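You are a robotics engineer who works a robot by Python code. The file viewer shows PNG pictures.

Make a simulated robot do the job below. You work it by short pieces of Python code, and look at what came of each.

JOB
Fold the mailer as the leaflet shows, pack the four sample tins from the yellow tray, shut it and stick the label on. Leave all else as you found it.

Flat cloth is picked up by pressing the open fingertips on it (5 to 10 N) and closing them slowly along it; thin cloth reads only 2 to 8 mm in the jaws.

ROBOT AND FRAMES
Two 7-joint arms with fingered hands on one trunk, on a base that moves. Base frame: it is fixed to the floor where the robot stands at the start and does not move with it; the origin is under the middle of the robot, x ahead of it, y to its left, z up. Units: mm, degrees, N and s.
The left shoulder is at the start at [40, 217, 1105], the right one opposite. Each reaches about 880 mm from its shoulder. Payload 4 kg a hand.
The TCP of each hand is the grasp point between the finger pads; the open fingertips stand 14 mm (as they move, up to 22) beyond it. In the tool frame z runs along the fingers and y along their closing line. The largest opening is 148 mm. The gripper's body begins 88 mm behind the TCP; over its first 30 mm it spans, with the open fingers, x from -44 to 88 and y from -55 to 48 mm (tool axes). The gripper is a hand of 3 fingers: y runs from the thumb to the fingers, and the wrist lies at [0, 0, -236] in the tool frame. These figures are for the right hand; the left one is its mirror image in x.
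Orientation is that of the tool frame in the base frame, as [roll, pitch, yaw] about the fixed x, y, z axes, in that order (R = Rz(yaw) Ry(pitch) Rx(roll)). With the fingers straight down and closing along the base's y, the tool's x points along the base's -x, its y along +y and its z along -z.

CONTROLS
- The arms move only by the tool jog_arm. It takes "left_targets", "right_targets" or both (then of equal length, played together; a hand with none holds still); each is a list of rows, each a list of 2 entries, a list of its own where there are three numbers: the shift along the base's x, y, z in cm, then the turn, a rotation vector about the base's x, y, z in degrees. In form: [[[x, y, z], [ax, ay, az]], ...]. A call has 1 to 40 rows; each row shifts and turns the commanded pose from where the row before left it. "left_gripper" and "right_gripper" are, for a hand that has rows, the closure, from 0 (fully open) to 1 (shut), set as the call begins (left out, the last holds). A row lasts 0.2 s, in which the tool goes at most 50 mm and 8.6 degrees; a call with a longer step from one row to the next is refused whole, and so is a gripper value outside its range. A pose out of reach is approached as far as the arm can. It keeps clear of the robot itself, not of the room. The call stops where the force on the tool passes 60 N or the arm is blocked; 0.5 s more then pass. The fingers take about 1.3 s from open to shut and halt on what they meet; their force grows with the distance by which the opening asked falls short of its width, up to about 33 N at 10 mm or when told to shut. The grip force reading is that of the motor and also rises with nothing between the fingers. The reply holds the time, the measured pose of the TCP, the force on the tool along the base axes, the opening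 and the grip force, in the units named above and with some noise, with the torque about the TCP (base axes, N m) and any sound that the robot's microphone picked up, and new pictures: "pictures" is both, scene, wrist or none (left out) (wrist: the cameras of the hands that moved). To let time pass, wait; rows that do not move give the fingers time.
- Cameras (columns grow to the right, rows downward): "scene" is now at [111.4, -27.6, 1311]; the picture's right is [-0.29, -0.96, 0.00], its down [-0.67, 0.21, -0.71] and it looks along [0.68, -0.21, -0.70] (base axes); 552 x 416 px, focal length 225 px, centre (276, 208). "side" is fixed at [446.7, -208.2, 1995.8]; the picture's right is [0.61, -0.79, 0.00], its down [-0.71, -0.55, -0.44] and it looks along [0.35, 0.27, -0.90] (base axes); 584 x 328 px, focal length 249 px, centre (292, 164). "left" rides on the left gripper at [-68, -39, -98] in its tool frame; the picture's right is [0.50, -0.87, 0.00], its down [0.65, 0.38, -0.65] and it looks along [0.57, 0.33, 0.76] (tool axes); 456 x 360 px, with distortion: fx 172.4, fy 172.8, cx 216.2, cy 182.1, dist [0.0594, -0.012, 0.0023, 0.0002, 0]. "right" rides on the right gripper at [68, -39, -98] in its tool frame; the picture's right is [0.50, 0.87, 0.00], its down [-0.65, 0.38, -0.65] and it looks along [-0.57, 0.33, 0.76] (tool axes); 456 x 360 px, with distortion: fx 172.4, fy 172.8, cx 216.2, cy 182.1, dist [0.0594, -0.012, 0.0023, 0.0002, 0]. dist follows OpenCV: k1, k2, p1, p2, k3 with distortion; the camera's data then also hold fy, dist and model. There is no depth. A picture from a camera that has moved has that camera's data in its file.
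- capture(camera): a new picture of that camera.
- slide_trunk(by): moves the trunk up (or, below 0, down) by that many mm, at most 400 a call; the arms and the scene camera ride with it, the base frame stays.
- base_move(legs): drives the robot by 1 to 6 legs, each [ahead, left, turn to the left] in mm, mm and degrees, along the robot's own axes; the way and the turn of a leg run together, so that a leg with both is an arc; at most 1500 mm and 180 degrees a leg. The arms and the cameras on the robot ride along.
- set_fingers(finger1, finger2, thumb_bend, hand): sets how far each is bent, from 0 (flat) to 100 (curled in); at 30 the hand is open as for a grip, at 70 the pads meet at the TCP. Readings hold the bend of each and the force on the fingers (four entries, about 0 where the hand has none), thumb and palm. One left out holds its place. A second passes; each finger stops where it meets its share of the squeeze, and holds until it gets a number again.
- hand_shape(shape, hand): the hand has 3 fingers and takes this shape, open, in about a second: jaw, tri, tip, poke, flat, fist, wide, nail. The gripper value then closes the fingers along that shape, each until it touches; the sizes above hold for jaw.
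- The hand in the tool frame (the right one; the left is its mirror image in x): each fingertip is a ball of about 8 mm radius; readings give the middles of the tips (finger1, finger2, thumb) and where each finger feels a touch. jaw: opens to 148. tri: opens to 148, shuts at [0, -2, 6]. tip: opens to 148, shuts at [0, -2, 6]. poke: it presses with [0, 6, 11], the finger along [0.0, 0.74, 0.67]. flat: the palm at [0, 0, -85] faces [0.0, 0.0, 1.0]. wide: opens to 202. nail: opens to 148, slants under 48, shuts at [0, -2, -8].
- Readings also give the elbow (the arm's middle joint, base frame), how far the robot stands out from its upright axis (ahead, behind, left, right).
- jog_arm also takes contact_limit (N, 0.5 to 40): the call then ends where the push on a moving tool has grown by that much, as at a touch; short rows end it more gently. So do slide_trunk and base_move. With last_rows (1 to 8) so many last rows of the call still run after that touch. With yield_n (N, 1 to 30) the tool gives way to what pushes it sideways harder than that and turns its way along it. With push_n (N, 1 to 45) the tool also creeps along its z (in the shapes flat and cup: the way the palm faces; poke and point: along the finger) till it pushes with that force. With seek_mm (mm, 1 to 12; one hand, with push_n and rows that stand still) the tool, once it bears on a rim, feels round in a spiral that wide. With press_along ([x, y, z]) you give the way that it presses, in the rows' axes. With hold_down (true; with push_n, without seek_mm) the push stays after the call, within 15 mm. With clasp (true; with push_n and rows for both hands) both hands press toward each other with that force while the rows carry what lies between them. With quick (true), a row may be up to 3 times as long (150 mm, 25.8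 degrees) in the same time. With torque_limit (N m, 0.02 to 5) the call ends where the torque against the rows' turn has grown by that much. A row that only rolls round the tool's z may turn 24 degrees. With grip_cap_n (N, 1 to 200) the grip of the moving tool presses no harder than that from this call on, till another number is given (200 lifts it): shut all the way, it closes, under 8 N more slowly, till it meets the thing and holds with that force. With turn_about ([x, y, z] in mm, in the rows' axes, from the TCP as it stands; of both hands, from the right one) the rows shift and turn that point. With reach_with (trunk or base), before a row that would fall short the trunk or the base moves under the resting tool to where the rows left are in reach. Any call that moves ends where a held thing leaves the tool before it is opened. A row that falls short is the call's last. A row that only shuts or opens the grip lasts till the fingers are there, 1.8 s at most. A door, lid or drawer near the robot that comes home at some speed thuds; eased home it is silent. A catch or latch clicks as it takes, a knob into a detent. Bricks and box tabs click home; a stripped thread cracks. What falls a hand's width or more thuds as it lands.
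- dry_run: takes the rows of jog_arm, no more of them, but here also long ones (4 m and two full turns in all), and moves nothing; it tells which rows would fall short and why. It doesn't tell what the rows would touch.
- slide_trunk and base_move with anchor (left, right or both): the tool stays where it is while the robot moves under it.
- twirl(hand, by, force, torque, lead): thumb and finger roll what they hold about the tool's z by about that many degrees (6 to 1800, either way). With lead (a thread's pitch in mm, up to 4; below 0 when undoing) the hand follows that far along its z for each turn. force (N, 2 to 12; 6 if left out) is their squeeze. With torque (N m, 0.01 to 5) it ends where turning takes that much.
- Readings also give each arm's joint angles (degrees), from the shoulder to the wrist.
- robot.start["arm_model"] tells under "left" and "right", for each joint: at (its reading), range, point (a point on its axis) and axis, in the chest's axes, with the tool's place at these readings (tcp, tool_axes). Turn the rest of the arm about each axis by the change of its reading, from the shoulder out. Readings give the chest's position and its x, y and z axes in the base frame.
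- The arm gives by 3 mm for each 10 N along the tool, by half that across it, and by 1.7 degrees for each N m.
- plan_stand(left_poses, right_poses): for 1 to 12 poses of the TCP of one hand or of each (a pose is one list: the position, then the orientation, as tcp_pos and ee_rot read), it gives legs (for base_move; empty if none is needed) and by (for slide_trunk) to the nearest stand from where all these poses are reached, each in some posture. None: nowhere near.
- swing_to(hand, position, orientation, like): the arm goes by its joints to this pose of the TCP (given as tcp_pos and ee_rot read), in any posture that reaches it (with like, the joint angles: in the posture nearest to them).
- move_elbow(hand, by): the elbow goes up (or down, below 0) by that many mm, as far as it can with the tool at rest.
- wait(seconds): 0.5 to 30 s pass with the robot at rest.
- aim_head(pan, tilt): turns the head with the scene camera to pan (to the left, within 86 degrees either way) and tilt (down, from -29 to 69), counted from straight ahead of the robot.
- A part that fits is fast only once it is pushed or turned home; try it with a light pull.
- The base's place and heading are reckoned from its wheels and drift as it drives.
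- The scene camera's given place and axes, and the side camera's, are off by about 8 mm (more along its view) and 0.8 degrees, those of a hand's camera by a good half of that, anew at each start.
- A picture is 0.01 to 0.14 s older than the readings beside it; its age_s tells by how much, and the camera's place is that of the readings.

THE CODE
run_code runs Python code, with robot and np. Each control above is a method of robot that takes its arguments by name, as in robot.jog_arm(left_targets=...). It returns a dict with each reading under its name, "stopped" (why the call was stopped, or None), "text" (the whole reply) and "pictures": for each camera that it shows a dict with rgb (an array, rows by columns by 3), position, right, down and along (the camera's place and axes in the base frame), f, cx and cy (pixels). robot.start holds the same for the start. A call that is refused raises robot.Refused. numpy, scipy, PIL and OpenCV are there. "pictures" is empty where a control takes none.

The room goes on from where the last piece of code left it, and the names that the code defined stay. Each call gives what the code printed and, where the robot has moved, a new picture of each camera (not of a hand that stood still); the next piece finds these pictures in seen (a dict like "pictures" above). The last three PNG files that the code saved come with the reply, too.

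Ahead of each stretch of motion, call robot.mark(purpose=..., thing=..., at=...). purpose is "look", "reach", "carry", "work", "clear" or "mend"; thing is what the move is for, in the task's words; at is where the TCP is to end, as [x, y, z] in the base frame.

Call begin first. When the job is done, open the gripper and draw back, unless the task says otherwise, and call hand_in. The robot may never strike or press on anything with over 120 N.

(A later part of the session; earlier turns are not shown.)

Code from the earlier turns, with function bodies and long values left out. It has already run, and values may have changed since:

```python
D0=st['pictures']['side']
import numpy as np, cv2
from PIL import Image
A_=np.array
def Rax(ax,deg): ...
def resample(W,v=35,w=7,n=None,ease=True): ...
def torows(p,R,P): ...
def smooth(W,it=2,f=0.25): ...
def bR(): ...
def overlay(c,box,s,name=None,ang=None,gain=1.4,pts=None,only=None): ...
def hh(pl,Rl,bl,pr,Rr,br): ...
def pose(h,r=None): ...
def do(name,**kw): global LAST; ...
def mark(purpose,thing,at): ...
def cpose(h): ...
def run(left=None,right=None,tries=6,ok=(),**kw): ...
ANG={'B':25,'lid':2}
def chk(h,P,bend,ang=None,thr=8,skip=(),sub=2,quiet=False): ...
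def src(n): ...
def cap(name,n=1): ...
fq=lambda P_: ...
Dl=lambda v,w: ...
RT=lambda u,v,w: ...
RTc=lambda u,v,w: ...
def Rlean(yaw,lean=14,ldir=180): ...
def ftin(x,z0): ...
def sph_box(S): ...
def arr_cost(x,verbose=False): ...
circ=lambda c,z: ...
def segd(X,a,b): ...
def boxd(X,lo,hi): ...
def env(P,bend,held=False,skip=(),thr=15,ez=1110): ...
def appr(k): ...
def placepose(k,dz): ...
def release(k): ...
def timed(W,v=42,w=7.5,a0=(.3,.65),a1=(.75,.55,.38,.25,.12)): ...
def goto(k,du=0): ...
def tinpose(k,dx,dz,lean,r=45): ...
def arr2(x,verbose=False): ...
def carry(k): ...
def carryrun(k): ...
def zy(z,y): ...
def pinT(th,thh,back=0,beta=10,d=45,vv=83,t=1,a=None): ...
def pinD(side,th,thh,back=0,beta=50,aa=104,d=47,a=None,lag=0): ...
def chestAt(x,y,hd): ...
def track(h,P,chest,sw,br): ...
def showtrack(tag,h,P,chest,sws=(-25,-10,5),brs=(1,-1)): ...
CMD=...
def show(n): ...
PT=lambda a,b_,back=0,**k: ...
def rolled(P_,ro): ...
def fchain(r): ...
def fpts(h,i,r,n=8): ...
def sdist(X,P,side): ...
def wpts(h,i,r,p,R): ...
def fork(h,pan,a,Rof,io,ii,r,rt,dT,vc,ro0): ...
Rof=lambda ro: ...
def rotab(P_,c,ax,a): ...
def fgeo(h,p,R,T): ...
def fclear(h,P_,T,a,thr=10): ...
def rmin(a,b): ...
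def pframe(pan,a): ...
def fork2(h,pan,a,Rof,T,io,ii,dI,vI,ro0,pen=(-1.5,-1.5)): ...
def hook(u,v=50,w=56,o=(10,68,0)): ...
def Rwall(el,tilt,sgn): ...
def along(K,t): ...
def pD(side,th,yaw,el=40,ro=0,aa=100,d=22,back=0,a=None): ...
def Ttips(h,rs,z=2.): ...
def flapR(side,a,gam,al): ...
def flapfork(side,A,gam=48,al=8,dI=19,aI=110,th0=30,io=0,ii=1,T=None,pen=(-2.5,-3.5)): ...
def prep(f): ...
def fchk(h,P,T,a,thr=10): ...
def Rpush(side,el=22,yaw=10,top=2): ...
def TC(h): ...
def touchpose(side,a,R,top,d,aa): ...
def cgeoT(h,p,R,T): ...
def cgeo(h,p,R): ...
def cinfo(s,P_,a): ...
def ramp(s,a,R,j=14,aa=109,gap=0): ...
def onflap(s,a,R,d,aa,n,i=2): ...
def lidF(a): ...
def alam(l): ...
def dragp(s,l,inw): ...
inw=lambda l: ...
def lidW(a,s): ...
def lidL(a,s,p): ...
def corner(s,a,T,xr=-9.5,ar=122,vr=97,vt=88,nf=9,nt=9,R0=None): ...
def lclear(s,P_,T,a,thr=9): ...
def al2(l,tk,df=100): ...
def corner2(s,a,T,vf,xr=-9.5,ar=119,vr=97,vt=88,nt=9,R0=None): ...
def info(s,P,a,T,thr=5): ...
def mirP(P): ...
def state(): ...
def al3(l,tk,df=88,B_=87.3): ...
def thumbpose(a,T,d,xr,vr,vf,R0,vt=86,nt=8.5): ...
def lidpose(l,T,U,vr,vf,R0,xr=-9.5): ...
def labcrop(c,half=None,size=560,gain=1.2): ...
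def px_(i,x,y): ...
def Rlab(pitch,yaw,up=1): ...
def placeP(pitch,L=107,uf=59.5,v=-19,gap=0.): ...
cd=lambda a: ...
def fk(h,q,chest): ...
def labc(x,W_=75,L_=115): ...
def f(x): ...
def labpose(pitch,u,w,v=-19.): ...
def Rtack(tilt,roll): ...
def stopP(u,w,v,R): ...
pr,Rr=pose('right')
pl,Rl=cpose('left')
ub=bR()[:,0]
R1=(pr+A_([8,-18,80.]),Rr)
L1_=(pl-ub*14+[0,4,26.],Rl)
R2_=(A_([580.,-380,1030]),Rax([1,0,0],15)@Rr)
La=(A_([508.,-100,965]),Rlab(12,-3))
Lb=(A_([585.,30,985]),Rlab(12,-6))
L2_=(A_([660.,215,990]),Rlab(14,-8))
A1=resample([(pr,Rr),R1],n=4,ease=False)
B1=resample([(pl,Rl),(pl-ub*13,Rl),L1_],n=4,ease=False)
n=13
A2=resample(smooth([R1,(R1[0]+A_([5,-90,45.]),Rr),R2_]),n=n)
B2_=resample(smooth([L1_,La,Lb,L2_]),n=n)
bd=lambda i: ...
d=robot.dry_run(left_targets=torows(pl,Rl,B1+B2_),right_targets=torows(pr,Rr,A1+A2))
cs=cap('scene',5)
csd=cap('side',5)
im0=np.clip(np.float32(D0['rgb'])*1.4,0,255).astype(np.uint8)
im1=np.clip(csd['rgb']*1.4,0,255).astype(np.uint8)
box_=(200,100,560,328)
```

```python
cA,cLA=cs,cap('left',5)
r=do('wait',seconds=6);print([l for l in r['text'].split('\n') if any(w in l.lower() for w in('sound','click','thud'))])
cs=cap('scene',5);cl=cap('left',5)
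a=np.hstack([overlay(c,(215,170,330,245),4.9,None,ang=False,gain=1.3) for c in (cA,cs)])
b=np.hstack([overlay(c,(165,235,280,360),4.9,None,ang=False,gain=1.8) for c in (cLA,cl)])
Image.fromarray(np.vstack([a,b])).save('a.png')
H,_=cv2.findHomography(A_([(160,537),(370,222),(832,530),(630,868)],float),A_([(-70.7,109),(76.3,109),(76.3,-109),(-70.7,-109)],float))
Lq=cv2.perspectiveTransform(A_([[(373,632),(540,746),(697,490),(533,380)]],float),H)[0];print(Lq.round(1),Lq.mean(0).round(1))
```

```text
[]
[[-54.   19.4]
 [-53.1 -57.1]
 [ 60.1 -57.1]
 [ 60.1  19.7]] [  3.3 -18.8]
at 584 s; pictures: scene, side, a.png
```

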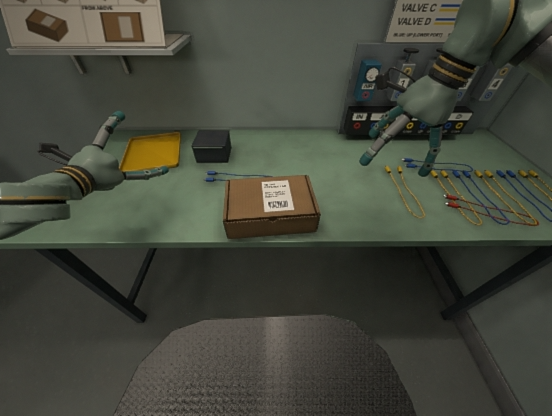

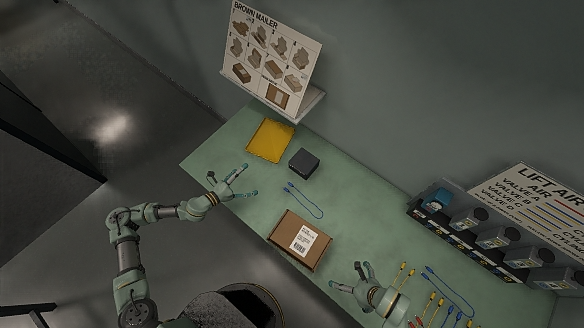

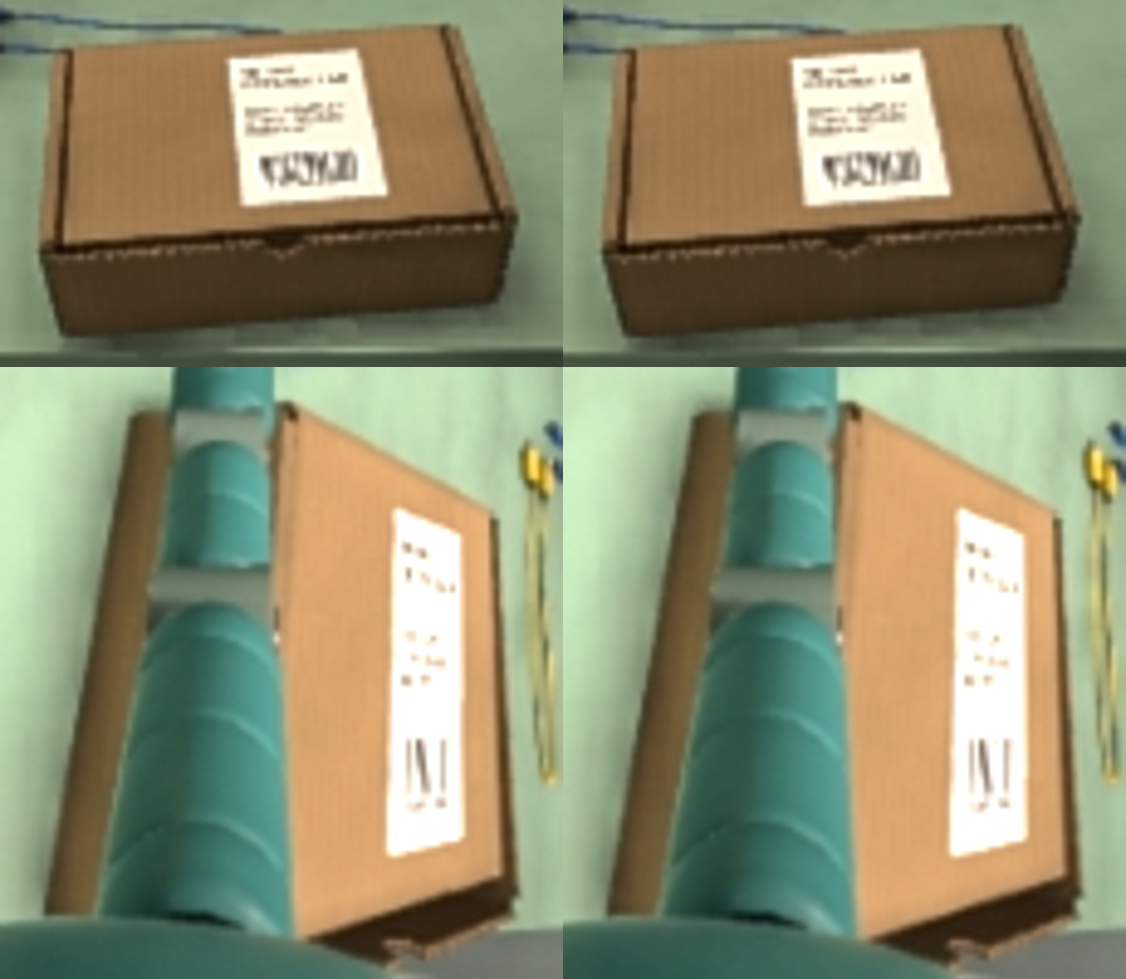

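Request:
hand_in()

```text
Handed in.
```

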